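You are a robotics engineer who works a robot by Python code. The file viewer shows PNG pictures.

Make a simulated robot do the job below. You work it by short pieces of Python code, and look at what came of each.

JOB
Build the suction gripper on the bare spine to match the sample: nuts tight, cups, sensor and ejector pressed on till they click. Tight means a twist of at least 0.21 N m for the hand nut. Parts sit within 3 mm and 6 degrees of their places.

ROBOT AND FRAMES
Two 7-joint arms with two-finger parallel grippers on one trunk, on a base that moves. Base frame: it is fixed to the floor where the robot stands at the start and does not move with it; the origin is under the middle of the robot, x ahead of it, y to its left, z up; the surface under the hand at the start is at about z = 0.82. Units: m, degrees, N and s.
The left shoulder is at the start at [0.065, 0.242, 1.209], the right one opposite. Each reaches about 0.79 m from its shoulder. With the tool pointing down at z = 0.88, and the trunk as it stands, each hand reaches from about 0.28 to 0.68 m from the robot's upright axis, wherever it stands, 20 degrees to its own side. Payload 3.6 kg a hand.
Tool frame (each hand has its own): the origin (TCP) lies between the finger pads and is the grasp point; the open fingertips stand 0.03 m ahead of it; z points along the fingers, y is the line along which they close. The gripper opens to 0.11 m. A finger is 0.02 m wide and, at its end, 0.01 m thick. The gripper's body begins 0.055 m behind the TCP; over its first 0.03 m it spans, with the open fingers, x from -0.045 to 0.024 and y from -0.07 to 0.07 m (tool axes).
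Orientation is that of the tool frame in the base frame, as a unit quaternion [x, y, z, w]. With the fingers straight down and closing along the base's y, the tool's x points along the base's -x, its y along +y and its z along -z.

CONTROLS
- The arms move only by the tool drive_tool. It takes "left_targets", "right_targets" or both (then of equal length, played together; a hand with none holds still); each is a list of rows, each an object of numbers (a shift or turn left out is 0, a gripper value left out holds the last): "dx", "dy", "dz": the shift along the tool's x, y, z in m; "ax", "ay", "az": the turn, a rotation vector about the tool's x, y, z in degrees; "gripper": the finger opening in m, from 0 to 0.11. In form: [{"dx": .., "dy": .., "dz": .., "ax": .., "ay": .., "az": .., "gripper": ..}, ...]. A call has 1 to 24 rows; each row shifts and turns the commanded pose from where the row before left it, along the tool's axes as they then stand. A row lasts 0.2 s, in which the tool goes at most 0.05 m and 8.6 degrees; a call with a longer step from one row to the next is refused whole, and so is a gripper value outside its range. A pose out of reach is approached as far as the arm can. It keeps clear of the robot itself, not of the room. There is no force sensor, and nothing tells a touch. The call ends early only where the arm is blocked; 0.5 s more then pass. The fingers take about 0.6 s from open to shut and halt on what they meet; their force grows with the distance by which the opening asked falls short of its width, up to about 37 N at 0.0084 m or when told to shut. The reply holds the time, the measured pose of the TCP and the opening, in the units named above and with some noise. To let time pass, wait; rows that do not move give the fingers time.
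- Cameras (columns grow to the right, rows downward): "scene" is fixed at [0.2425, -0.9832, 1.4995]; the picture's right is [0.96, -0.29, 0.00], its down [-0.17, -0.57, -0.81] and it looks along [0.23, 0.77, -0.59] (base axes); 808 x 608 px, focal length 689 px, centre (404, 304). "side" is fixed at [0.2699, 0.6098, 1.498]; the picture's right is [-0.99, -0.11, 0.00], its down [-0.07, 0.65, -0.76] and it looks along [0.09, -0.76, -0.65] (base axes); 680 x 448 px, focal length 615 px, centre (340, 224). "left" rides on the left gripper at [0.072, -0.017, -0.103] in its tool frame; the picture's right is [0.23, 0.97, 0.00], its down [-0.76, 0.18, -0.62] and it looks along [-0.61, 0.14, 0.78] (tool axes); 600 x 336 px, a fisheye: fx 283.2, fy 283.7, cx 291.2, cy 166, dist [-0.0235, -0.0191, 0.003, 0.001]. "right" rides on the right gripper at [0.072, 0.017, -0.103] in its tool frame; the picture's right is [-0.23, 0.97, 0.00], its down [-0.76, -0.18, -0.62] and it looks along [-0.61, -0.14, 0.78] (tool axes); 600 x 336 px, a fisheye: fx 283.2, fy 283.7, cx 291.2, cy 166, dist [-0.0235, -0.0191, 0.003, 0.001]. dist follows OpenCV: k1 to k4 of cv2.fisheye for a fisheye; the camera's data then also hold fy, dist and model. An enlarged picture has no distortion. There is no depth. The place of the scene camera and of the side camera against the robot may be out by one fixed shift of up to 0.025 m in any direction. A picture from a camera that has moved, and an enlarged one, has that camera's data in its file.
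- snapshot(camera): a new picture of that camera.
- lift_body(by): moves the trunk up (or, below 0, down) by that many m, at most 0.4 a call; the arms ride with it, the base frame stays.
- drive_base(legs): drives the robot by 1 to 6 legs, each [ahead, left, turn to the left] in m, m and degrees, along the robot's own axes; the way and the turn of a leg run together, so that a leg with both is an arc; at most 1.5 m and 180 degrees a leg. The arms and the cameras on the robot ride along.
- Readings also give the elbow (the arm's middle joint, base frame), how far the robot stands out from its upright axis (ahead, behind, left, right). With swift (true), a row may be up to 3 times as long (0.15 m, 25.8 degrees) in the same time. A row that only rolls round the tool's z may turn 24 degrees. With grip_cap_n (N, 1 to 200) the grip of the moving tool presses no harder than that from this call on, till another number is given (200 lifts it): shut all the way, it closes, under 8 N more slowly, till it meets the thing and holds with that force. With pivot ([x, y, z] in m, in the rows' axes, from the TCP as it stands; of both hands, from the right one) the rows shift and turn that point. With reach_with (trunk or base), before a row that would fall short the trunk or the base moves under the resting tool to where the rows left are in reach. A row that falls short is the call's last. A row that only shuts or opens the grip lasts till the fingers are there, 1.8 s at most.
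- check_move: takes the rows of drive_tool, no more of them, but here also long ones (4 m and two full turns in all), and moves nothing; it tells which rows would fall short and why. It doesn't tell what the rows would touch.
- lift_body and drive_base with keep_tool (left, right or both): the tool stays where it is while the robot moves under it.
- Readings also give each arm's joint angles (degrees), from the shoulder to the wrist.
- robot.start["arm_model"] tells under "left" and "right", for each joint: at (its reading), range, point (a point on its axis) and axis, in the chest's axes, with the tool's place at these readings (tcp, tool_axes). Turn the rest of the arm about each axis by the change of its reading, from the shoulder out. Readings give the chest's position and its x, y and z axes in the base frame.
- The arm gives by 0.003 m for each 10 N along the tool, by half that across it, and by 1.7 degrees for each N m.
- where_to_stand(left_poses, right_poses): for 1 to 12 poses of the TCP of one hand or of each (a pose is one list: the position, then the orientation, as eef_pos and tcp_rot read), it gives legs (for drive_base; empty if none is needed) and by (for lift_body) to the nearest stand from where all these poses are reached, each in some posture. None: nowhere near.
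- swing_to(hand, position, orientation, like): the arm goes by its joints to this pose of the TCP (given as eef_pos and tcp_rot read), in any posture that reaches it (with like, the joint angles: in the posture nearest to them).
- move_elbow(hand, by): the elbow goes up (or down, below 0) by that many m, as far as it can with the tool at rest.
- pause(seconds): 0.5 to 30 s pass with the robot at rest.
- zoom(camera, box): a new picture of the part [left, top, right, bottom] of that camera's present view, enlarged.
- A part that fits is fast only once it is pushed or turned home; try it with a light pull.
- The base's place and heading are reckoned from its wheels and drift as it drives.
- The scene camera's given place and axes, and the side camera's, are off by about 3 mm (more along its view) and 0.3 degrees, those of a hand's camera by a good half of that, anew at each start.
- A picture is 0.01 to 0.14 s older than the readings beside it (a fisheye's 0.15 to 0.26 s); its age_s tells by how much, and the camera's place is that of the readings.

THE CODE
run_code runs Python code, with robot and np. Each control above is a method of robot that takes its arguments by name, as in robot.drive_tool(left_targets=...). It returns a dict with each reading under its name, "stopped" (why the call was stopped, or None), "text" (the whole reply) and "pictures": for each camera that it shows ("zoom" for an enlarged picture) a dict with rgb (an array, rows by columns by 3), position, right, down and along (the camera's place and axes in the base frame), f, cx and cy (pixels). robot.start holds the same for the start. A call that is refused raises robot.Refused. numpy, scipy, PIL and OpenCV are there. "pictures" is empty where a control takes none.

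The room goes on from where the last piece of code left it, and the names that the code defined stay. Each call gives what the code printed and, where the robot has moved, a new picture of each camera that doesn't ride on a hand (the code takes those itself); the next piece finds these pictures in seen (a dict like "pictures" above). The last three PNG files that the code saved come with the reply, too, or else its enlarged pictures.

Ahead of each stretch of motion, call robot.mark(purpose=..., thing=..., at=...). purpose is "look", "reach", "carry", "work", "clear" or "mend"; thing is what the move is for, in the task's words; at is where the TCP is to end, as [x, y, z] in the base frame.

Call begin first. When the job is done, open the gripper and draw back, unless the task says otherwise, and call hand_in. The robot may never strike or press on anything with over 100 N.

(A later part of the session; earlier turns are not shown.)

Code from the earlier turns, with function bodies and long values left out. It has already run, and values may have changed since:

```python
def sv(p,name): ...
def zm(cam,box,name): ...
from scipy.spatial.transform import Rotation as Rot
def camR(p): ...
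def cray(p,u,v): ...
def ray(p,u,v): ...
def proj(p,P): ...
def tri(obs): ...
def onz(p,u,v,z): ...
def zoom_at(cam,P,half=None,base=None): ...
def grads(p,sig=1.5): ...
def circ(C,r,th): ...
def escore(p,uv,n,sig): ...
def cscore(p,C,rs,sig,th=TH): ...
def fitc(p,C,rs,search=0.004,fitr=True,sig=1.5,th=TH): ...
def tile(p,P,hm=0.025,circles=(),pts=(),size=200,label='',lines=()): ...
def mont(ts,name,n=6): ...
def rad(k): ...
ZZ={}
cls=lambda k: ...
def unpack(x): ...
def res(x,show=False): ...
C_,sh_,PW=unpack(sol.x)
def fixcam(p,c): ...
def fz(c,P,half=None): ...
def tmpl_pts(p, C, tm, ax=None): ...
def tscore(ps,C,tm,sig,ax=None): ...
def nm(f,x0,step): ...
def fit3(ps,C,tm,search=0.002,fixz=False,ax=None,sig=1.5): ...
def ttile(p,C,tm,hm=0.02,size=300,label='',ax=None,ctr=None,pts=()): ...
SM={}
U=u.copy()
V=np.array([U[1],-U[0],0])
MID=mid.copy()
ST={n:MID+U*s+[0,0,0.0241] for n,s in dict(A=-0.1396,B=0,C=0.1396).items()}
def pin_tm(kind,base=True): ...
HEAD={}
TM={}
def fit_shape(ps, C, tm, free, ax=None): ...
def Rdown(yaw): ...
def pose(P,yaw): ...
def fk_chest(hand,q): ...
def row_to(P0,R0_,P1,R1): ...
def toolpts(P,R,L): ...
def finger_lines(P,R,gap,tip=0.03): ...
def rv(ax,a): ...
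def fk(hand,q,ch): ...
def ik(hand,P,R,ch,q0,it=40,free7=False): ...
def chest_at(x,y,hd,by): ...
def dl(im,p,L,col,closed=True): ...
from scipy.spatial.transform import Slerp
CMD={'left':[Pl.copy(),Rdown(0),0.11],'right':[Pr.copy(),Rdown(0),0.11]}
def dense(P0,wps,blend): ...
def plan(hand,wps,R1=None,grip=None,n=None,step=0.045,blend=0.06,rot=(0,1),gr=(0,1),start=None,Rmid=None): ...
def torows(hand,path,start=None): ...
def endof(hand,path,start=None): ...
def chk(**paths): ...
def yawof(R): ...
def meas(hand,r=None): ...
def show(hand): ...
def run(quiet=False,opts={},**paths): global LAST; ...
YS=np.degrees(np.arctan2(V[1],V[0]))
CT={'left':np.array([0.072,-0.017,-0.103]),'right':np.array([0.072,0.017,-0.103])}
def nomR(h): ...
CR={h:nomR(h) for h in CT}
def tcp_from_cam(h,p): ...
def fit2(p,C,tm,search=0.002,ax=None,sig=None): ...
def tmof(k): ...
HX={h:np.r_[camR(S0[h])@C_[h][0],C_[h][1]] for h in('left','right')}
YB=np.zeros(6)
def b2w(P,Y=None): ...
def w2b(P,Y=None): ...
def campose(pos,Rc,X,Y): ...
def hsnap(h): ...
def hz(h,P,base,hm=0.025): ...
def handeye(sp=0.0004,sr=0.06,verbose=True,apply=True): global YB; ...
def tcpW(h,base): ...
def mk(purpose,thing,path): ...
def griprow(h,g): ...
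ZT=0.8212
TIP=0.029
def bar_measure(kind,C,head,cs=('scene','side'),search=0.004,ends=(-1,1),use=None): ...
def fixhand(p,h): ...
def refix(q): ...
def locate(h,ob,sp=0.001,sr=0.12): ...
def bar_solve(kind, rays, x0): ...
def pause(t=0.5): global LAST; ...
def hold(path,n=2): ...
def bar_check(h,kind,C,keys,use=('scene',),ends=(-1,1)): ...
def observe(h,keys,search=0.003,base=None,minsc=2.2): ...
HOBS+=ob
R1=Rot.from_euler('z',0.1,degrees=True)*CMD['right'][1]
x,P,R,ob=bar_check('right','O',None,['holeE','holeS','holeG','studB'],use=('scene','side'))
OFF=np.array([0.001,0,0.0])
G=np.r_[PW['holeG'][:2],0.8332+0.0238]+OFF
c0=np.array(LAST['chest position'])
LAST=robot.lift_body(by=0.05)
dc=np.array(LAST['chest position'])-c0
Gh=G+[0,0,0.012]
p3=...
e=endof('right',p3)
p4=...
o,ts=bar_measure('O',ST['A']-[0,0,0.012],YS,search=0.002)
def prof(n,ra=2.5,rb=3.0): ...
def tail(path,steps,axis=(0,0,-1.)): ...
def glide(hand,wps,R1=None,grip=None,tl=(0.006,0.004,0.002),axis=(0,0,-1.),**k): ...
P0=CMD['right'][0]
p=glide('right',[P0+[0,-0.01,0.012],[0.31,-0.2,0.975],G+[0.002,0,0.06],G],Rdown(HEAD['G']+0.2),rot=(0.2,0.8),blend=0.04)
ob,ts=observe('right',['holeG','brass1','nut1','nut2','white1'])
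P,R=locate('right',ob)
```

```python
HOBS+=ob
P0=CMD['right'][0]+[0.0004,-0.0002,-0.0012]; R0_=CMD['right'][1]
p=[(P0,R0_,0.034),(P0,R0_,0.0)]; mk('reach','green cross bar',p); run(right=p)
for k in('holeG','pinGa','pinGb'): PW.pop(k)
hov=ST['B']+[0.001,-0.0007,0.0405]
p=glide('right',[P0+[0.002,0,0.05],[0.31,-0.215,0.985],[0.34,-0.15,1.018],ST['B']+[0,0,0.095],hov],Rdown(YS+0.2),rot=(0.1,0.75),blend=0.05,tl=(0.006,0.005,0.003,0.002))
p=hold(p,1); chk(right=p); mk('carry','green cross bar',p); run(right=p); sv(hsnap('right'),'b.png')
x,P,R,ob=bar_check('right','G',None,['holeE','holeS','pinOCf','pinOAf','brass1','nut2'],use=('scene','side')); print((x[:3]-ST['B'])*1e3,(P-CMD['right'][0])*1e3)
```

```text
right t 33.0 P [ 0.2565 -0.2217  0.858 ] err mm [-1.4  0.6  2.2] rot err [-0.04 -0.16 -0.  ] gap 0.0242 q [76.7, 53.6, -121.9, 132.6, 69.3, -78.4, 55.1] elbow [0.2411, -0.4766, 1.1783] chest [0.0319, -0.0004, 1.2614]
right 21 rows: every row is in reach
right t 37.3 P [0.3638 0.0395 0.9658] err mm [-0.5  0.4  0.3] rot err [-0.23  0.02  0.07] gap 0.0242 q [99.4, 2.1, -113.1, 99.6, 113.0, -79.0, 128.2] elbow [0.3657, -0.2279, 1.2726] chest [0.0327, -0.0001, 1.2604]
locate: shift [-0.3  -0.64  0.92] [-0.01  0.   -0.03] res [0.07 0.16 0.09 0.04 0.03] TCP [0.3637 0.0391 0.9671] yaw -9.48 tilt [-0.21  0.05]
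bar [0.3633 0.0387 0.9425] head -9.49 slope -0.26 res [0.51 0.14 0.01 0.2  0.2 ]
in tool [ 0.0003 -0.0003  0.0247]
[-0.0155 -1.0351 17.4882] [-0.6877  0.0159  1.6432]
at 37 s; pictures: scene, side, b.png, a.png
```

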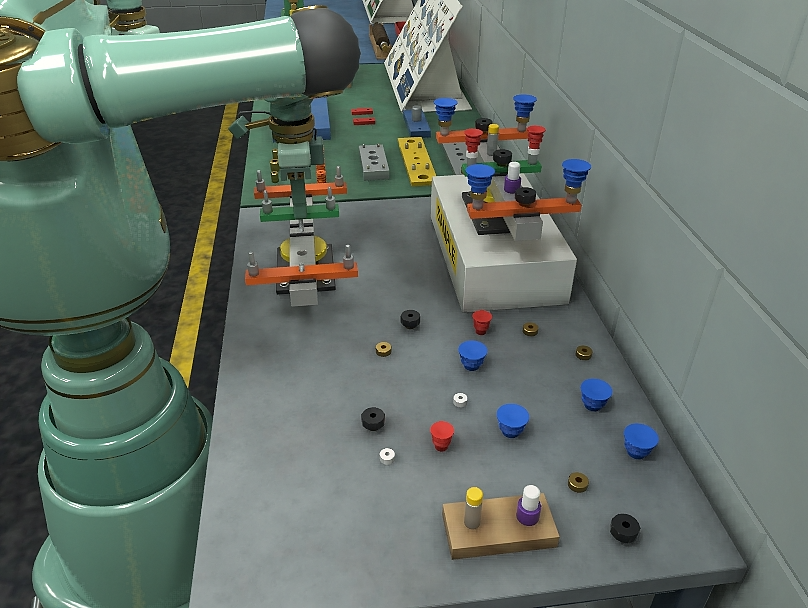

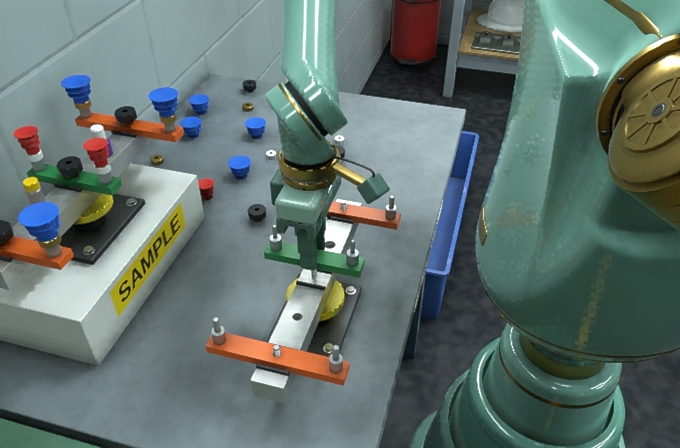

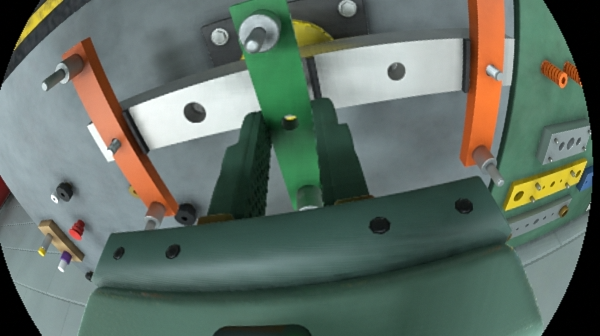

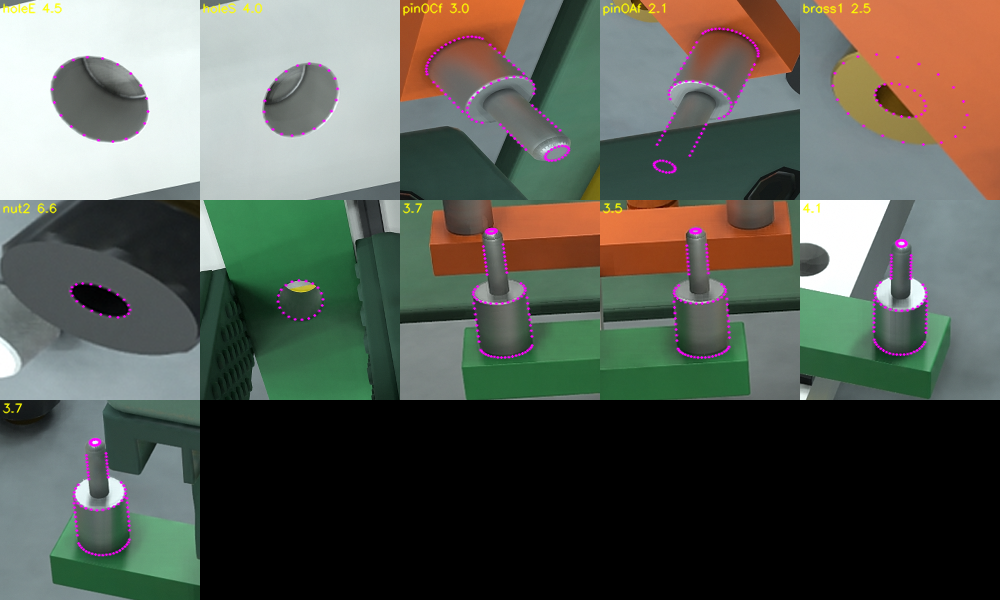

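```python
HOBS+=ob
P0=CMD['right'][0]; d=ST['B']-x[:3]
p=hold(plan('right',[P0+[d[0],d[1]*0.85,-0.002],P0+[d[0],d[1]*0.85,-0.0097]],n=4,blend=0.002),1)
mk('carry','green cross bar',p); run(right=p)
o,ts=bar_measure('G',ST['B']+[0,0,0.008],YS,search=0.002); c=(o[0]+o[1])/2; print((c-ST['B'])*1e3)
if c[2]-ST['B'][2]<0.0095:
    P0=CMD['right'][0]; d=ST['B']-c
    p=plan('right',[P0+[d[0]*.7,d[1]*.7,-0.004],P0+[d[0]*.7,d[1]*.7,0.9128-c[2]-0.0002]],n=6,blend=0.002)
    mk('carry','green cross bar',p); run(right=hold(p,1))
    o,ts=bar_measure('G',ST['B']-[0,0,0.012],YS,search=0.002); c=(o[0]+o[1])/2; print((c-ST['B'])*1e3)
mont(ts,'a.png',4)
```

```text
right t 38.5 P [0.3642 0.041  0.9553] err mm [-0.2  1.  -0.5] rot err [-0.23  0.02  0.07] gap 0.0242 q [98.0, 1.6, -113.7, 98.6, 111.6, -78.3, 127.9] elbow [0.3649, -0.2226, 1.2616] chest [0.0326, -0.0001, 1.2604]
pins [array([0.3124, 0.0486, 0.932 ]), array([0.4146, 0.0317, 0.9318])] mid [0.3635 0.0402 0.9319] len 0.1036 head -9.38 slope -0.07
[0.1304 0.3893 6.9401]
right t 39.9 P [0.3643 0.04   0.938 ] err mm [0.  0.3 1.5] rot err [-0.11  0.01  0.07] gap 0.0242 q [95.7, 1.3, -115.0, 97.3, 109.0, -77.0, 127.5] elbow [0.3658, -0.2201, 1.2467] chest [0.0326, 0.0001, 1.2604]
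pins [array([0.3128, 0.0481, 0.9129]), array([0.4149, 0.0311, 0.9129])] mid [0.3639 0.0396 0.9129] len 0.1035 head -9.41 slope -0.02
[  0.5291  -0.1725 -12.0702]
at 40 s; pictures: scene, side, a.png
```

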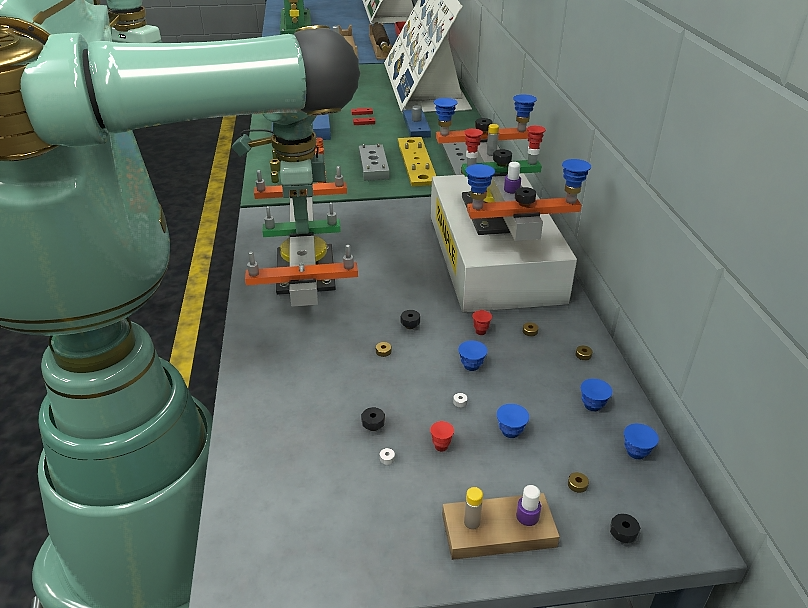

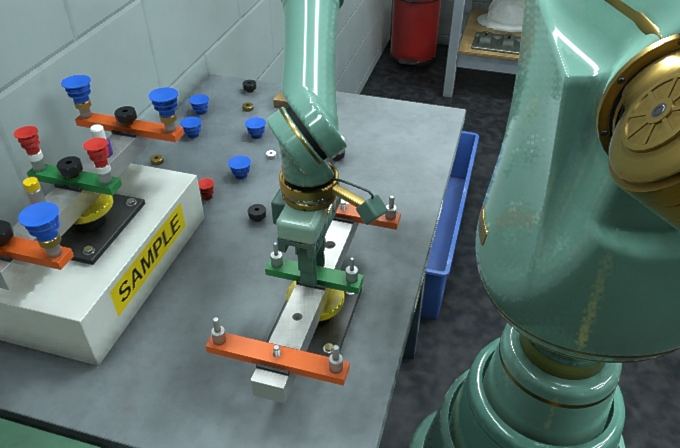

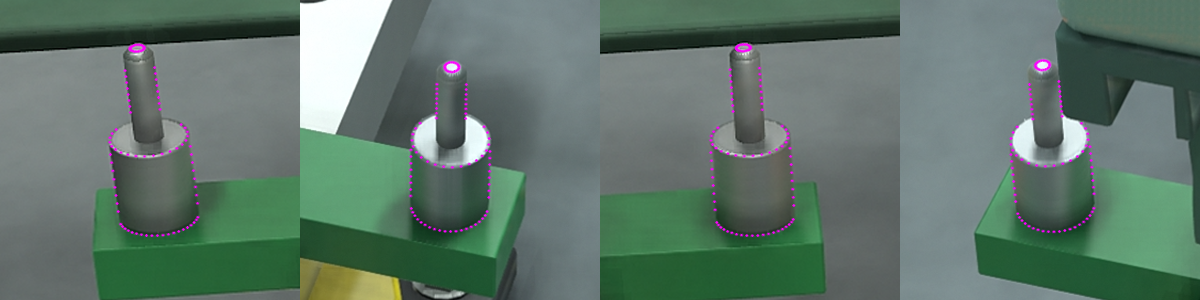

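```python
PW['pinGBn'],PW['pinGBf']=o
ts=[]
tm=[('c',0,0.0044),('c',0,0.015),('y',-0.012,-0.003,0.016),('c',-0.014,0.015,(-80,80)),('c',-0.021,0.009,(-60,60))]
for k in('nut1','nut3'):
  for c in('scene','side','right'):
    p=fixcam(ZZ[c,k],c); ts.append(ttile(p,PW[k],tm,hm=0.022,size=400,ctr=PW[k]-[0,0,0.008]))
mont(ts,'a.png',3)
ts=[]
for c,k in(('scene','blue1'),('side','blue1'),('side','blue4'),('scene','red1'),('side','red2'),('scene','red2')):
    p=fixcam(ZZ[c,k],c); tm=[('c',0,0.0209 if k[0]=='b' else 0.015),('c',-0.0316,0.0105 if k[0]=='b' else 0.008,(-90,90))]
    ts.append(ttile(p,PW[k],tm,hm=0.027,size=400,ctr=PW[k]-[0,0,0.013]))
mont(ts,'b.png',3)
handeye(sp=0.001,sr=0.1)
```

```text
left mount (tool axes) mm [ 0.55 -0.58 -0.16] [0.12 0.06 0.21]
right mount (tool axes) mm [-1.09 -0.41  0.17] [0.06 0.1  0.02]
Y 0 [-0.11 -0.17  0.09] [-0.021 -0.024 -0.045]
('left', 0) [0.53 0.09 0.06] [0.03 0.01 0.03] res [0.05 0.1  0.16 0.04 0.05 0.04 0.04 0.1 ]
('left', 2) [ 0.07 -0.7  -0.14] [-0.02  0.02 -0.01] res [0.13 0.09 0.04]
('left', 4) [-0.45 -1.   -0.49] [-0.03  0.01  0.01] res [0.02]
('left', 7) [ 0.77 -0.74  0.67] [-0.04 -0.08  0.03] res [0.01 0.07 0.07 0.02]
('right', 0) [-0.39  0.65 -0.19] [-0.05 -0.01 -0.08] res [0.11 0.11 0.02 0.02 0.09 0.07 0.07 0.02]
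('right', 1) [ 0.59  1.24 -0.54] [0.01 0.   0.1 ] res [0.02 0.01 0.05 0.07 0.01 0.  ]
('right', 3) [0.6  1.25 0.44] [0.05 0.01 0.05] res [0.04 0.08 0.03 0.06]
('right', 9) [-0.11 -0.21 -0.43] [ 0.08 -0.02 -0.08] res [0.02 0.12 0.01 0.14]
('right', 10) [-0.17  0.65 -0.41] [-0.05  0.01  0.02] res [0.08 0.07 0.03 0.02 0.15]
('right', 11) [-1.06 -0.52  0.04] [ 0.08 -0.03 -0.02] res [0.04 0.15 0.02 0.02 0.13]
('right', 13) [-0.77 -0.23  0.41] [-0.06  0.01  0.03] res [0.06 0.1  0.05]
('right', 14) [ 0.29 -0.27  0.63] [-0.04  0.01 -0.02] res [0.06 0.17 0.09 0.04 0.04]
at 40 s; pictures: a.png, b.png
```

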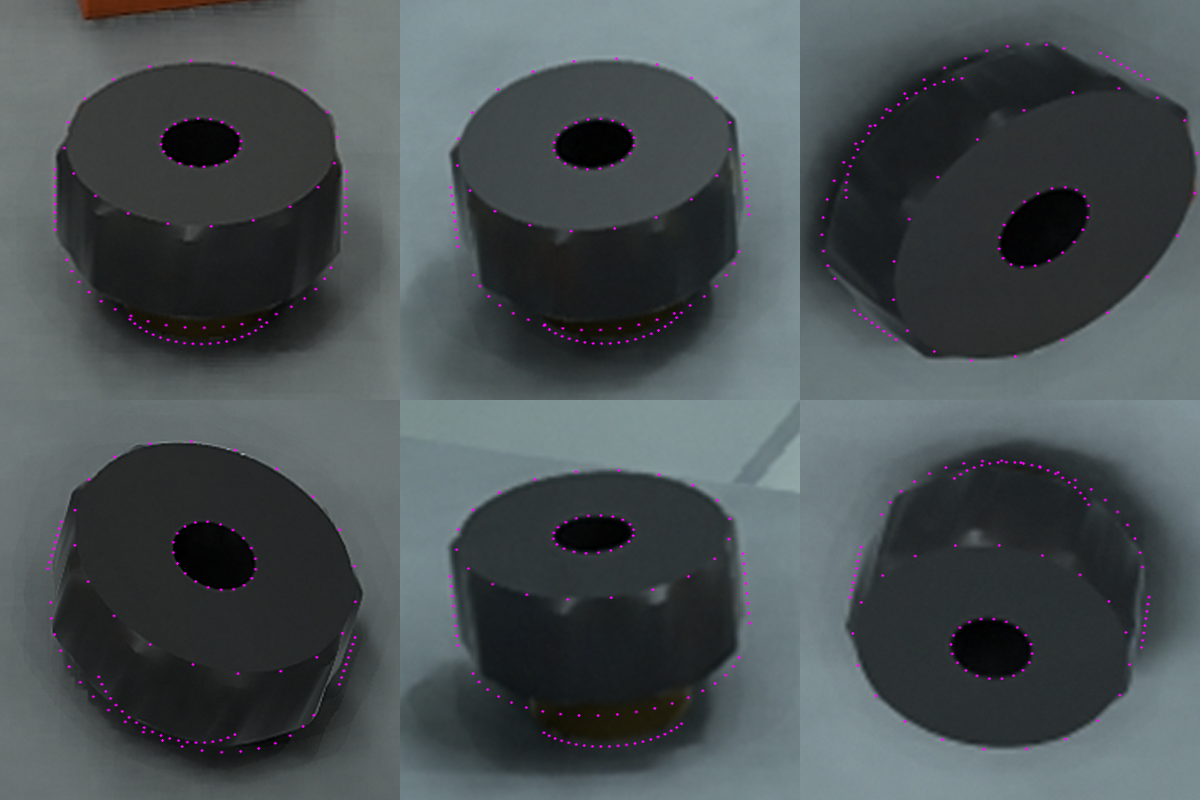

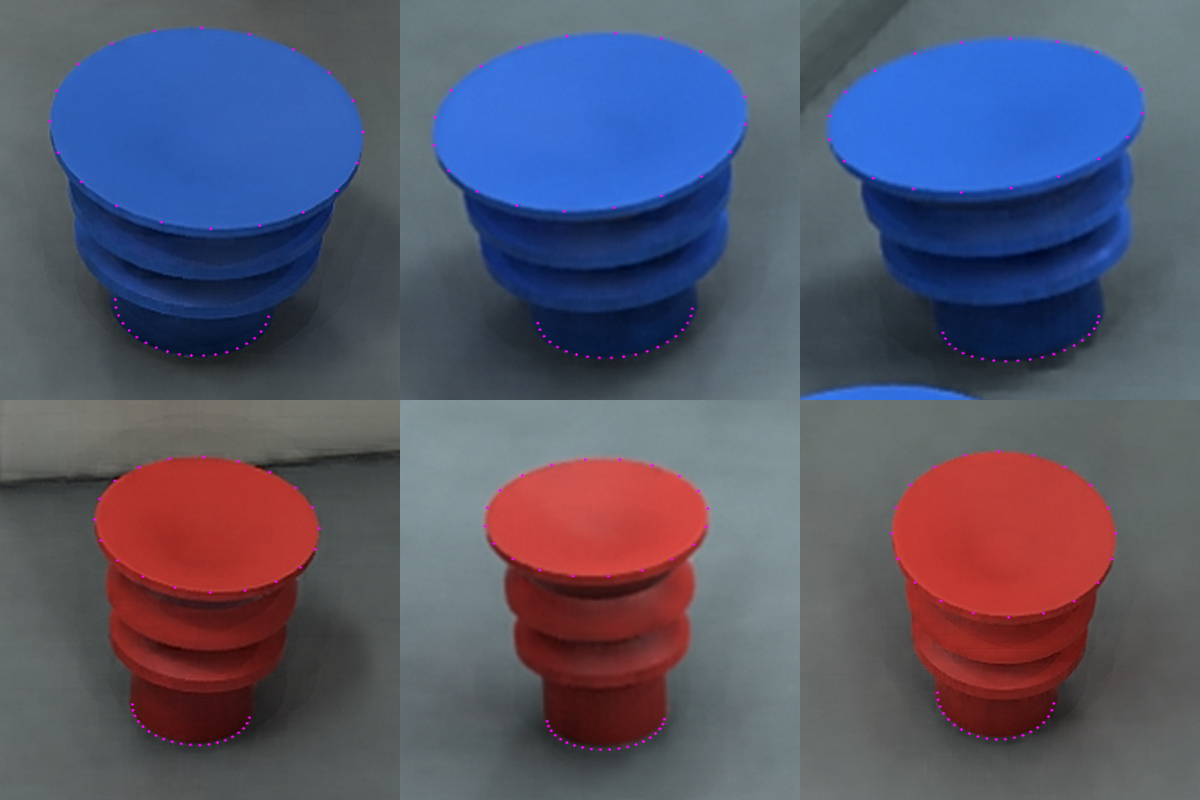

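```python
def gpts(gap):
    L=[]
    for s in(-1,1):
        for z in np.arange(0.029,-0.056,-0.007):
            t=0.011 if z>0.013 else 0.016 if z>-0.038 else 0.021; w=0.0105 if z>-0.038 else 0.013
            L+=[[x,s*(gap/2+y),z] for x in(-w,0,w) for y in(0,t)]
    yb=max(0.06,gap/2+0.016)
    L+=[[x,y,z] for x in(-0.024,0,0.024) for y in np.linspace(-yb,yb,13) for z in(-0.055,-0.07,-0.085,-0.1)]
    L+=[[-0.045,y,z] for y in np.linspace(-0.025,0.025,5) for z in(-0.055,-0.07,-0.085,-0.105)]
    a=np.linspace(0,2*np.pi,20,endpoint=False)
    for z,r in((-0.11,0.036),(-0.13,0.037),(-0.15,0.042),(-0.17,0.055),(-0.19,0.06),(-0.22,0.06)): L+=list(np.c_[r*np.cos(a),r*np.sin(a),np.full(20,z)])
    L+=[[0.08+x,0.019+y,-0.112+z] for x in(-0.02,0,0.02) for y in(-0.017,0,0.017) for z in(-0.02,0,0.02)]+[[0.05,0.012,-0.125]]
    return np.array(L,float)
def sd_box(Q,v0,v1,u0,u1,z0,z1):
    c=np.c_[Q@V,Q@U,Q[:,2]]; d=np.maximum(np.array([v0,u0,z0])-c,c-np.array([v1,u1,z1]))
    return np.linalg.norm(np.maximum(d,0),axis=1)+np.minimum(d.max(1),0)
def sd_cyl(Q,C,r,z0,z1):
    d=np.c_[np.linalg.norm(Q[:,:2]-np.array(C)[:2],axis=1)-r,np.maximum(z0-Q[:,2],Q[:,2]-z1)]
    return np.linalg.norm(np.maximum(d,0),axis=1)+np.minimum(d.max(1),0)
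vs,us=MID@V,MID@U; sv_,su=SM['nutB']@V,SM['nutB']@U
ENV={'table':('b',0.222,0.82,-0.55,0.36,0.78,ZT),'wall':('b',0.826,1,-2,2,0,2),'samplebox':('b',0.598,0.783,-0.055,0.26,0.8,0.911),
 'samplespine':('b',sv_-0.02,sv_+0.02,su-0.175,su+0.175,0.96,0.997),'spine':('b',vs-0.02,vs+0.02,us-0.175,us+0.175,0.87,0.907),'stand':('b',vs-0.048,vs+0.048,us-0.07,us+0.07,0.82,0.872),'block':('b',0.50,0.622,-0.50,-0.436,0.82,0.842)}
for n,s,L in(('A',-1,0.07175),('B',0,0.0518),('C',1,0.07175)):
    u_=s*0.1396; ENV['samplebar'+n]=('b',sv_-L-0.013,sv_+L+0.013,su+u_-0.0125,su+u_+0.0125,0.99,1.024); ENV['bar'+n]=('b',vs-L-0.013,vs+L+0.013,us+u_-0.0125,us+u_+0.0125,0.9,0.913); ENV['stud'+n]=('c',ST[n],0.004,0.9,0.925)
    for e,d in(('n',-1),('f',1)):
        ENV['samplecup'+n+e]=('c',SM['nutB']+U*u_+V*d*L,0.021,1.0,1.062); ENV['post'+n+e]=('c',ST[n]+V*d*L,0.008,0.91,0.931); ENV['pin'+n+e]=('c',ST[n]+V*d*L,0.004,0.91,0.951)
RR=dict(brass=0.012,white=0.01,nut=0.016,blue=0.021,red=0.015,sensor=0.009,ejector=0.013)
for k in PW:
    for a in RR:
        if k.startswith(a): ENV[k]=('c',PW[k].copy(),RR[a],0.82,PW[k][2])
OFFW=np.zeros(3)
def c2w(P,R): return b2w(P),Rot.from_rotvec(YB[3:])*R
def clear(path,hand='right',held=None,skip=(),top=4,start=None):
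    P0,R0_,g=start or CMD[hand]; best={}
    for i,(P1,R1,g1) in enumerate(path):
        gs=[g] if g1 is None else [g,g1]; sl=Slerp([0,1],Rot.concatenate([R0_,R1]))
        for t in(0.25,0.5,0.75,1):
            Pw,Rw=c2w(P0+(P1-P0)*t,sl(t)); L=np.vstack([gpts(max(x,held[0]*2 if held else 0)) for x in gs])
            if held:
                a=np.linspace(0,2*np.pi,12,endpoint=False); L=np.vstack([L]+[np.c_[r*np.cos(a),r*np.sin(a),np.full(12,z)] for z,r in((held[1],held[0]),(held[2],held[3] if len(held)>3 else held[0]))])
            Q=Pw+Rw.apply(L)
            for k,e in ENV.items():
                if k in skip: continue
                d=(sd_box(Q,*e[1:]) if e[0]=='b' else sd_cyl(Q,*e[1:])).min()
                if k not in best or d<best[k][0]: best[k]=(d,i)
        P0,R0_,g=P1,R1,gs[-1]
    print('clear:',[(k,round(float(best[k][0])*1e3,1),best[k][1]) for k in sorted(best,key=lambda k:best[k][0])[:top]],'of',len(path))
    return min(v[0] for v in best.values())
P0=CMD['right'][0]; OFF=np.array([0.001,0,-0.0007])
Gn=PW['nut1']+[0,0,TIP-0.0115]+OFF
p=griprow('right',0.05)+glide('right',[P0+[0,0,0.065],np.r_[Gn[:2]+[-0.005,0.005],1.0],Gn],Rdown(125),rot=(0.1,0.85),blend=0.06,start=[P0,CMD['right'][1],0.05])
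clear(p,top=6); chk(right=p)
```

```text
clear: [('barB', -5.5, 0), ('studB', -3.0, 0), ('spine', 0.5, 0), ('nut1', 8.4, 28), ('table', 9.2, 28), ('pinAf', 20.7, 14)] of 29
right 29 rows: every row is in reach
at 40 s; pictures: scene, side
```

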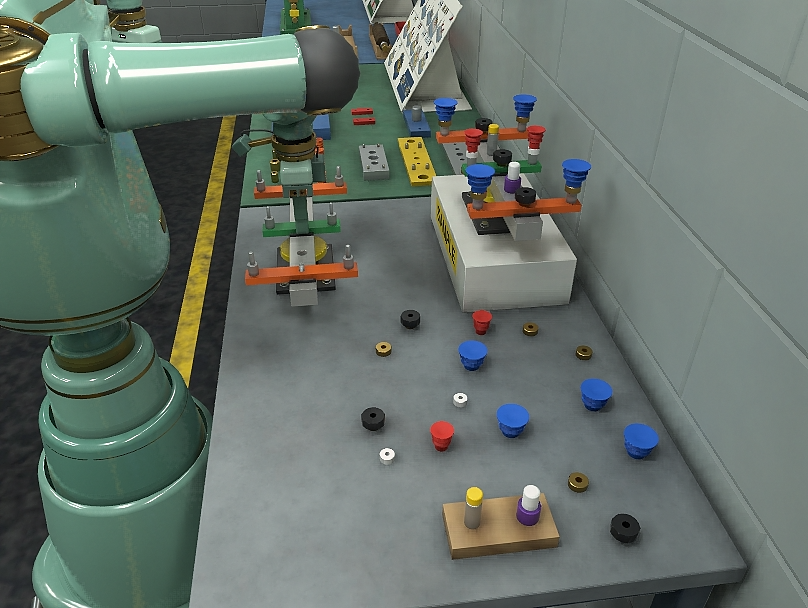

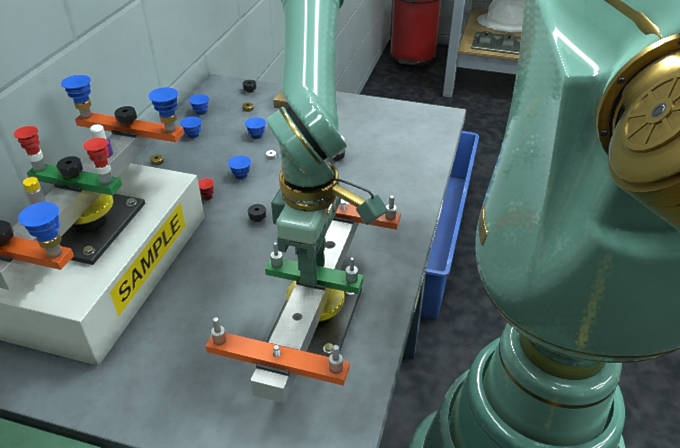

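```python
def plan(hand,wps,R1=None,grip=None,n=None,step=0.045,blend=0.06,rot=(0,1),gr=(0,1),start=None,dyaw=None,astep=8.5):
    P0,R0_,g0=start or CMD[hand]; D=dense(P0,wps,blend); s=np.r_[0,np.cumsum(np.linalg.norm(np.diff(D,axis=0),axis=1))]; L=s[-1]
    R1=R0_ if R1 is None else R1
    if dyaw is None: sl=Slerp([0,1],Rot.concatenate([R0_,R1])); rf=lambda t:sl(t)
    else:
        Rz=lambda t:Rot.from_rotvec(np.outer(np.atleast_1d(t)*dyaw,[0,0,1.]),degrees=True)
        sl=Slerp([0,1],Rot.concatenate([R0_,Rz(1.0)[0].inv()*R1])); rf=lambda t:Rz(t)*sl(t)
    for m in ([n] if n else range(1,200)):
        f=prof(m); Ps=np.array([[np.interp(x*L,s,D[:,i]) if L>0 else D[0,i] for i in range(3)] for x in f])
        fm=(f+np.r_[0,f[:-1]])/2; on=np.where((fm>=rot[0])&(fm<=rot[1]))[0]
        if len(on)==0: on=np.arange(m)
        w=np.zeros(m); w[on]=1
        if len(on)>3: w[on[0]]=0.6; w[on[-1]]=0.6
        Rs=rf(np.clip(np.cumsum(w)/w.sum(),0,1))
        Ra=Rot.concatenate([R0_,Rs]); da=np.degrees((Ra[:-1].inv()*Ra[1:]).magnitude())
        if n or (np.linalg.norm(np.diff(np.vstack([P0,Ps]),axis=0),axis=1).max()<=step and da.max()<=astep and (dyaw is None or abs(dyaw)/m<30)): break
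    gs=[None if grip is None or x<gr[0] else grip for x in f]
    return [(Ps[i],Rs[i],gs[i]) for i in range(len(f))]
robot.mark(purpose='clear',thing='green cross bar',at=[float(v) for v in P0]); run(right=griprow('right',0.05),quiet=True)
p=glide('right',[P0+[0,0,0.065],np.r_[Gn[:2]+[-0.005,0.005],1.0],Gn],Rdown(125),rot=(0.04,0.97),blend=0.06)
c=clear(p,top=6)
if c>0 and len(p)<=24:
    mk('reach','hand nut',p); run(right=p)
    sv(hsnap('right'),'b.png')
```

```text
clear: [('spine', 1.5, 0), ('nut1', 8.4, 23), ('table', 9.2, 23), ('barB', 12.4, 0), ('studB', 20.9, 0), ('pinAf', 21.2, 11)] of 24
right t 46.0 P [ 0.4933 -0.167   0.8596] err mm [-0.6 -1.3  0.4] rot err [-0.05  0.15  0.08] gap 0.0503 q [71.0, 29.7, -92.3, 80.7, 96.4, -86.8, -45.5] elbow [0.3102, -0.3697, 1.1427] chest [0.0309, 0.0001, 1.2614]
at 46 s; pictures: scene, side, b.png
```

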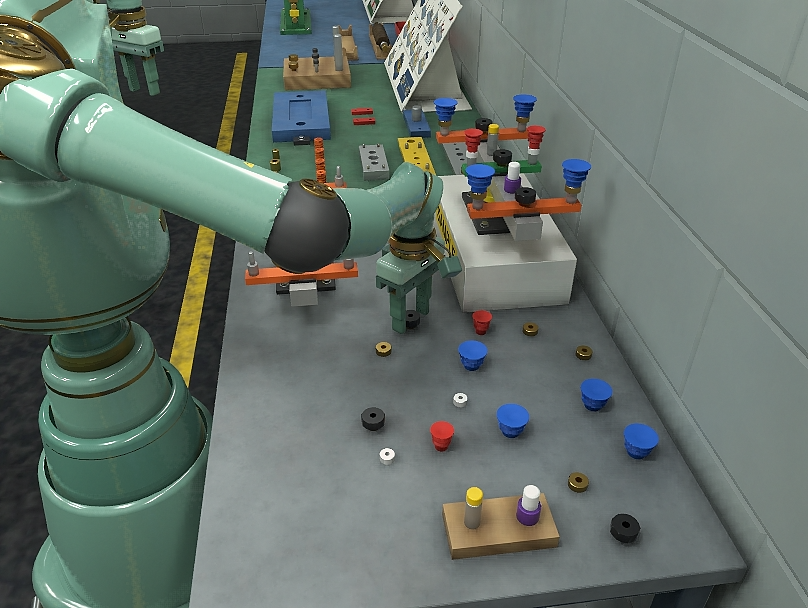

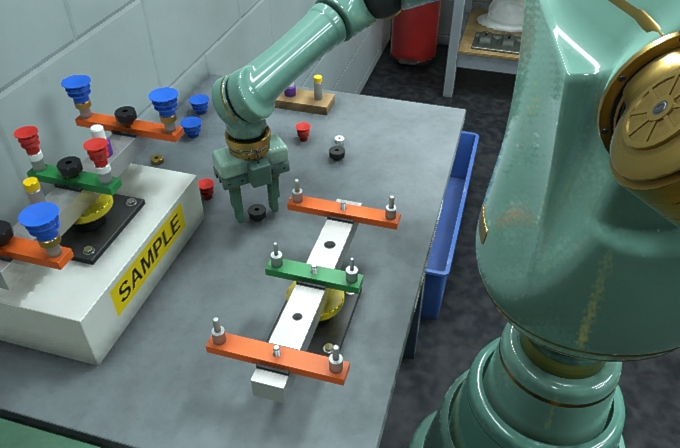

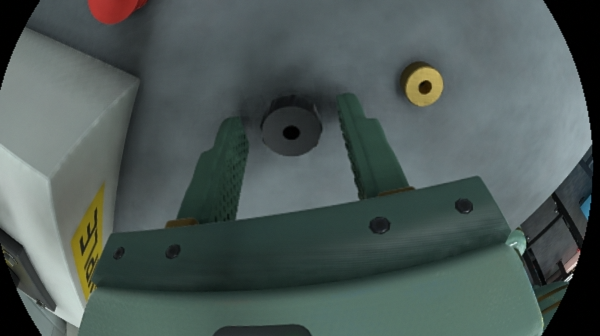

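```python
TM['nut']=[('c',0,0.0044),('c',0,0.0147,(60,300))]
ob,ts=observe('right',['nut1','brass1','red1']); mont(ts,'a.png'); P,R=locate('right',ob); print((P-CMD['right'][0])*1e3, R.inv().apply(PW['nut1']-P))
d=PW['nut1']+[0,0,TIP-0.0115]-P; print(d*1e3)
```

```text
locate: shift [-0.52 -0.24  0.78] [0.01 0.   0.07] res [0.05 0.05] TCP [ 0.4941 -0.1674  0.8597] yaw 125.02 tilt [-0.04  0.14]
[ 0.2572 -1.7291  0.4318] [-0.0021 -0.      0.0172]
[-1.2572  1.7291  0.2682]
at 46 s; pictures: a.png
```

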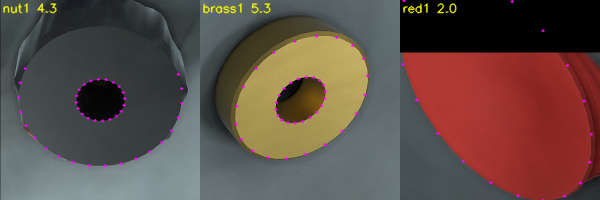

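```python
P0=CMD['right'][0]+[d[0],d[1],0]; R0_=CMD['right'][1]
p=[(P0,R0_,0.044),(P0,R0_,0.038),(P0,R0_,0.0)]; mk('reach','hand nut',p); run(right=p)
ob,ts=observe('right',['nut1','brass1']); P,R=locate('right',[o for o in ob if o[7]=='brass1'] or ob)
ps=[fz(c,PW['nut1']) for c in('scene','side')]; C=fit3(ps,PW['nut1'],TM['nut'],0.001); print('nut',C, R.inv().apply(C-P))
ts+=[ttile(q,C,TM['nut'],size=200) for q in ps]
def cam_in_tool(h):
    # corrected camera pose in the tool frame
    X=HX[h]; return CT[h]+CR[h].T@X[:3], Rot.from_rotvec(X[3:]).as_matrix()@CR[h]
def ray_in_tool(h,d,z):
    o,Rc=cam_in_tool(h); v=Rc.T@d; return o+v*(z-o[2])/v[2]
print('in tool',ray_in_tool('right',ob[0][6],0.0175)); mont(ts,'a.png')
PW.pop('nut1'); ENV.pop('nut1')
hov=ST['B']+[0,0,0.0212+0.0175+0.004]+[0.0007,0,-0.001]
p=glide('right',[P0+[0,0,0.12],[0.44,-0.09,1.025],hov+[0,0,0.05],hov],Rdown(262),rot=(0.02,0.98),blend=0.06,dyaw=137,tl=(0.005,0.004,0.002))
clear(p,held=(0.016,0.0175,0.0387,0.009),top=6); chk(right=p)
```

```text
right t 46.8 P [ 0.493  -0.1644  0.8595] err mm [ 0.4 -0.4  0.3] rot err [-0.05  0.15  0.08] gap 0.0301 q [71.0, 29.5, -92.3, 80.7, 96.4, -86.9, -45.3] elbow [0.3104, -0.3685, 1.1417] chest [0.0309, 0.0001, 1.2614]
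locate: shift [ 0.31 -0.56 -0.28] [-0.02 -0.02  0.01] res [0.01] TCP [ 0.4938 -0.1662  0.8589] yaw 124.92 tilt [-0.13  0.09]
nut [ 0.4936 -0.1651  0.8424] [-0.001  -0.0005  0.0165]
in tool [-0.0013 -0.0003  0.0175]
clear: [('table', 0.6, 0), ('studB', 5.2, 21), ('barB', 15.0, 21), ('pinBf', 17.0, 21), ('postBf', 17.4, 21), ('pinBn', 18.2, 21)] of 22
right 22 rows: every row is in reach
at 47 s; pictures: scene, side, a.png
```

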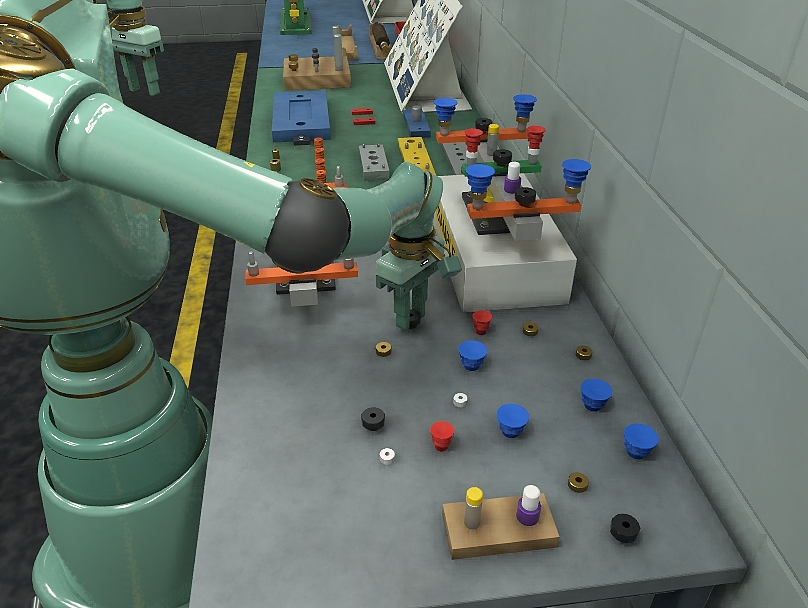

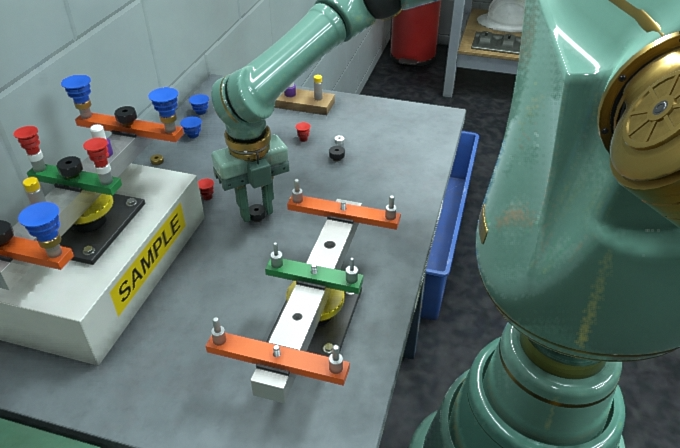

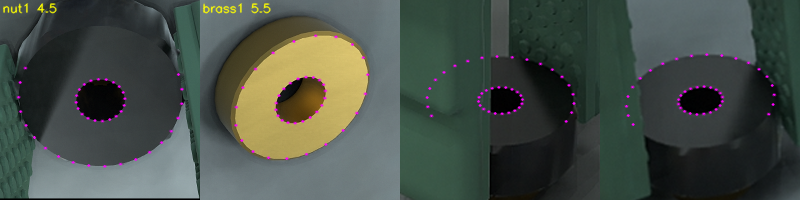

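```python
p=hold(p,1); mk('carry','hand nut',p); run(right=p); b=hsnap('right'); sv(b,'b.png')
def held_measure(tm,Cg,hm=0.02,cs=('scene','side'),search=0.003,ax=None,dz=0,minsc=2.0,hand=True,fz3=True):
    # triangulates the held part from the fixed cameras and the (located) hand camera
    rays=[];ts=[]; b=hsnap('right') if hand else None
    for c in list(cs)+(['right'] if hand else []):
        ctr=Cg+[0,0,dz]; p=hz('right',ctr,b,hm*1.2) if c=='right' else fz(c,ctr)
        X,s=fit2(p,Cg,tm,search,ax); ts.append(ttile(p,X,tm,hm=hm,size=300,label='%s %.1f'%(c,s),ctr=X+[0,0,dz],ax=ax))
        if s>minsc: rays.append((p,*proj(p,X)))
    X,e=tri(rays) if len(rays)>1 else (None,None); print('part',X,'res',[float(v) for v in e] if e else None); return X,ts
ob,t0=observe('right',['holeE','holeS','pinGBn','pinGBf','pinOAn','pinOAf']); P,R=locate('right',ob); mont(t0,'c.png')
X,ts=held_measure(TM['nut'],P+R.apply([-0.001,0,0.0172]),dz=-0.012,hm=0.028); mont(ts,'a.png'); print((X-ST['B'])*1e3,R.inv().apply(X-P),(P-CMD['right'][0])*1e3)
```

```text
right t 51.5 P [0.3647 0.0399 0.9656] err mm [ 0.7  0.1 -1.1] rot err [ 0.01  0.16 -0.28] gap 0.0301 q [73.4, 6.9, -86.6, 99.5, 107.4, -115.3, -132.2] elbow [0.3417, -0.252, 1.148] chest [0.0309, 0.0002, 1.2614]
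locate: shift [0.01 0.42 2.7 ] [0.12 0.02 0.03] res [0.14 0.13 0.09] TCP [0.3654 0.0394 0.9686] yaw -98.38 tilt [0.14 0.1 ]
part [0.3648 0.0373 0.9487] res [0.6, 0.6]
[ 1.506  -2.4303 23.7191] [-0.0022 -0.0002  0.0199] [ 1.386  -0.3586  1.9118]
at 52 s; pictures: scene, side, b.png, c.png, a.png
```

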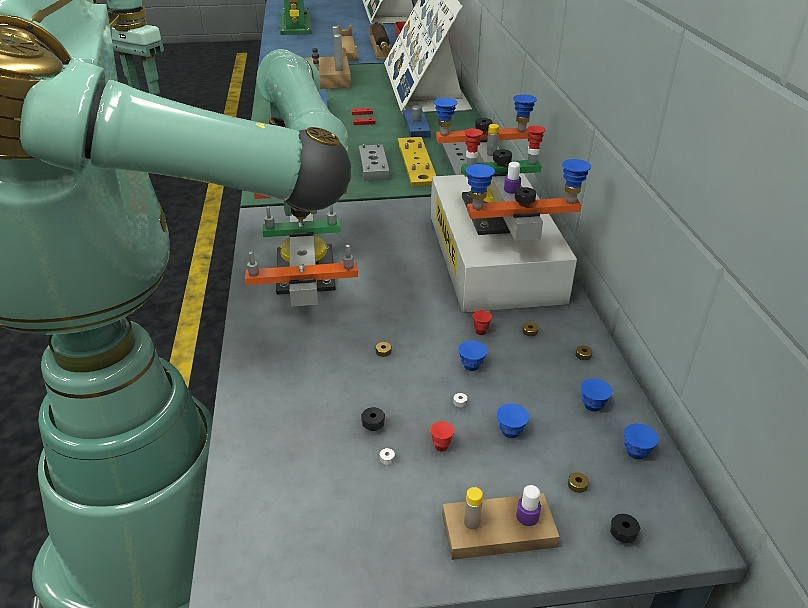

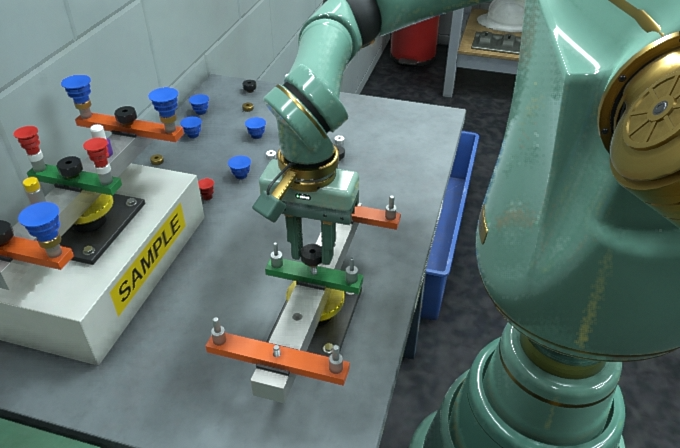

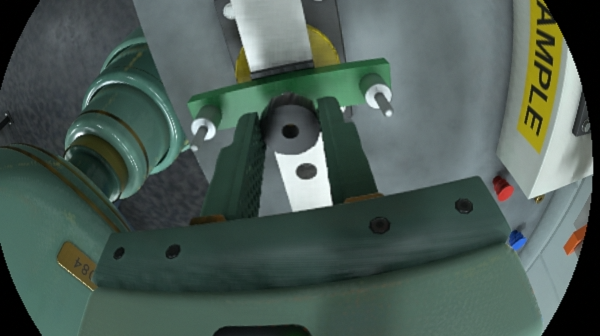

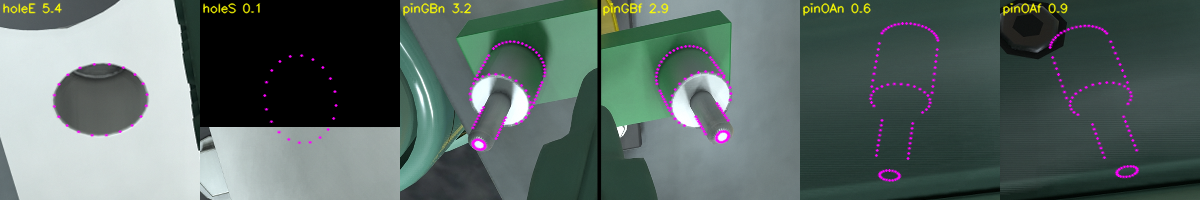

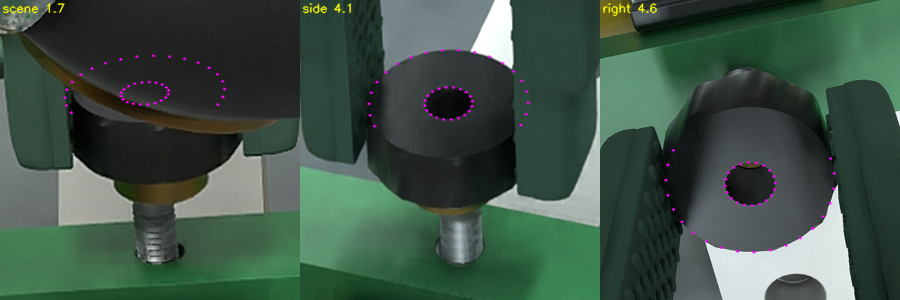

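```python
o,ts=bar_measure('G',ST['B']-[0,0,0.012],YS,search=0.001); print(o[0]-PW['pinGBn'],o[1]-PW['pinGBf']); PW['pinGBn'],PW['pinGBf']=o
COL=[('c',-0.0212,0.009,(-85,85)),('y',-0.0205,-0.018,0.009)]
Xg=X.copy(); rays=[];ts=[]
for c,tm in(('scene',COL+[('c',-0.013,0.015,(-50,50))]),('side',TM['nut'])):
    q=fz(c,Xg-[0,0,0.012]); Xc,s=fit2(q,Xg,tm,0.003); rays.append((q,*proj(q,Xc))); ts.append(ttile(q,Xc,tm+COL,hm=0.024,size=500,ctr=Xc-[0,0,0.014],pts=[(ST['B'],TM['stud'])]))
X,e=tri(rays); print(X,e,(X-ST['B'])*1e3); mont(ts,'a.png')
ob,t0=observe('right',['holeE','pinGBn','pinGBf','red1','brass2']); P,R=locate('right',ob); mont(t0,'c.png'); print(R.inv().apply(X-P))
```

```text
pins [array([0.3128, 0.048 , 0.9128]), array([0.415 , 0.0309, 0.9127])] mid [0.3639 0.0395 0.9127] len 0.1036 head -9.51 slope -0.07
[ 0.     -0.     -0.0001] [ 0.0001 -0.0002 -0.0002]
[0.3652 0.0386 0.9493] [np.float64(0.1), np.float64(0.1)] [ 1.8506 -1.1597 24.3741]
locate: shift [0.2  0.75 2.2 ] [0.02 0.04 0.01] res [0.11 0.08 0.03 0.03] TCP [0.3655 0.0396 0.9682] yaw -98.41 tilt [0.04 0.13]
[-0.001  -0.0002  0.0189]
at 52 s; pictures: a.png, c.png
```

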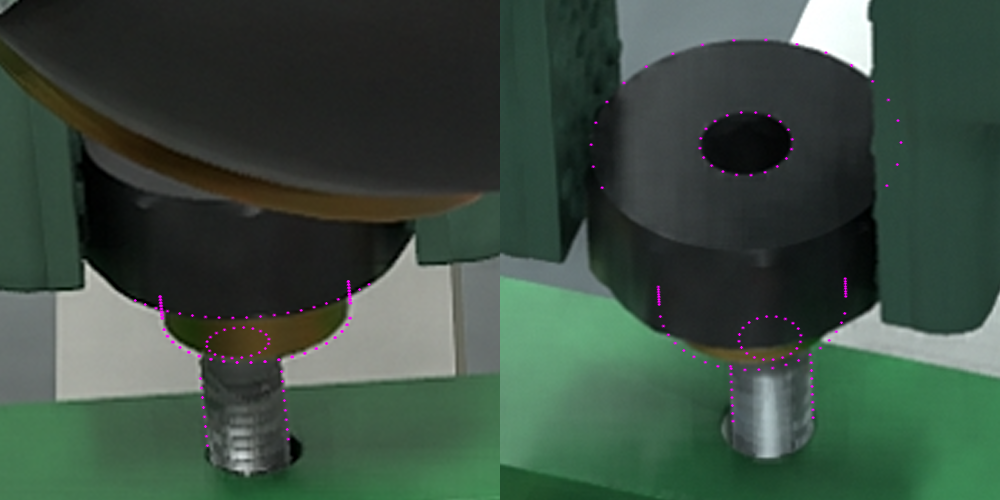

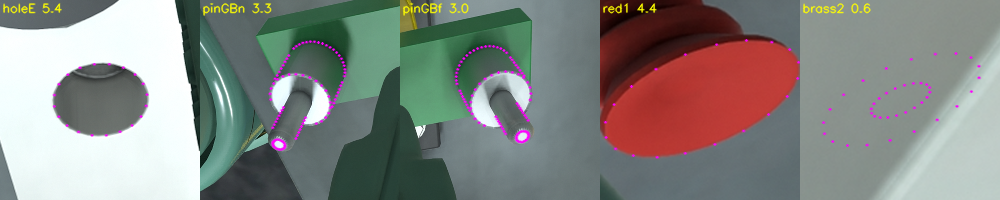

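```python
d=ST['B']-X; P0=CMD['right'][0]
p=hold(plan('right',[P0+[d[0],d[1],-0.0012],P0+[d[0],d[1],-0.0058]],n=5,blend=0.001),2)
mk('carry','hand nut',p); run(right=p)
def nut_measure(Xg,stud,use=None,search=0.003,name='a.png'):
    rays=[];ts=[]
    for c,tm in (use or (('scene',COL+[('c',-0.013,0.015,(-50,50))]),('side',TM['nut']))):
        q=fz(c,Xg-[0,0,0.012]); Xc,s=fit2(q,Xg,tm,search); rays.append((q,*proj(q,Xc))); ts.append(ttile(q,Xc,tm,hm=0.026,size=400,ctr=Xc-[0,0,0.014],label='%.1f'%s))
    X,e=tri(rays); print('nut-stud mm',np.round((X-stud)*1e3,2),'res',float(e[0]),'gap to seat %.2f'%((X[2]-0.9340)*1e3)); mont(ts,name); return X
X=nut_measure(ST['B']+[0,0,0.02],ST['B'])
ob,t0=observe('right',['holeE','pinGBn','pinGBf','red1']); P,R=locate('right',ob); print(R.inv().apply(X-P),(P-CMD['right'][0])*1e3); print(LAST['text'])
```

```text
right t 53.0 P [0.3612 0.0397 0.9621] err mm [-1.  -1.2  1.2] rot err [ 0.09  0.08 -0.28] gap 0.0301 q [72.8, 6.5, -87.0, 99.4, 106.3, -114.9, -132.1] elbow [0.342, -0.2483, 1.1411] chest [0.0311, 0.0001, 1.2614]
nut-stud mm [-0.52  0.7  19.36] res 0.2 gap to seat 10.33
locate: shift [-0.15  0.21  0.24] [ 0.08 -0.04 -0.12] res [0.11 0.29 0.24 0.05] TCP [0.3631 0.0408 0.961 ] yaw -98.47 tilt [0.04 0.03]
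[-0.0003 -0.0002  0.0167] [ 0.9032 -0.161   0.1364]
time: 53.0
left_eef_pos: [0.1302, 0.5305, 1.0301]
left_tcp_rot: [-0.382, 0.924, 0.0, 0.002]
left_finger_gap: 0.0456
left_joint angles: [39.3, 136.3, -81.2, 131.3, -90.9, 47.6, -154.5]
left_elbow: [-0.0582, 0.4808, 1.4308]
right_eef_pos: [0.3612, 0.0397, 0.9621]
right_tcp_rot: [0.756, 0.654, 0.0, -0.001]
right_finger_gap: 0.0301
right_joint angles: [72.8, 6.5, -87.0, 99.4, 106.3, -114.9, -132.1]
right_elbow: [0.342, -0.2483, 1.1411]
right joints allow a turn about the tool's z of: [350.0, -40.0]
trunk travel left (down, up): [-0.375, 0.389]
robot x, y, heading: [-0.0007, 0.0028, 0.2]
stands out: [0.426, 0.281, 0.587, 0.309]
chest position: [0.0311, 0.0001, 1.2614]
chest axes: [[0.9961, -0.0001, -0.0888], [0.0, 1.0, -0.0002], [0.0888, 0.0002, 0.9961]]
at 53 s; pictures: scene, side, a.png
```

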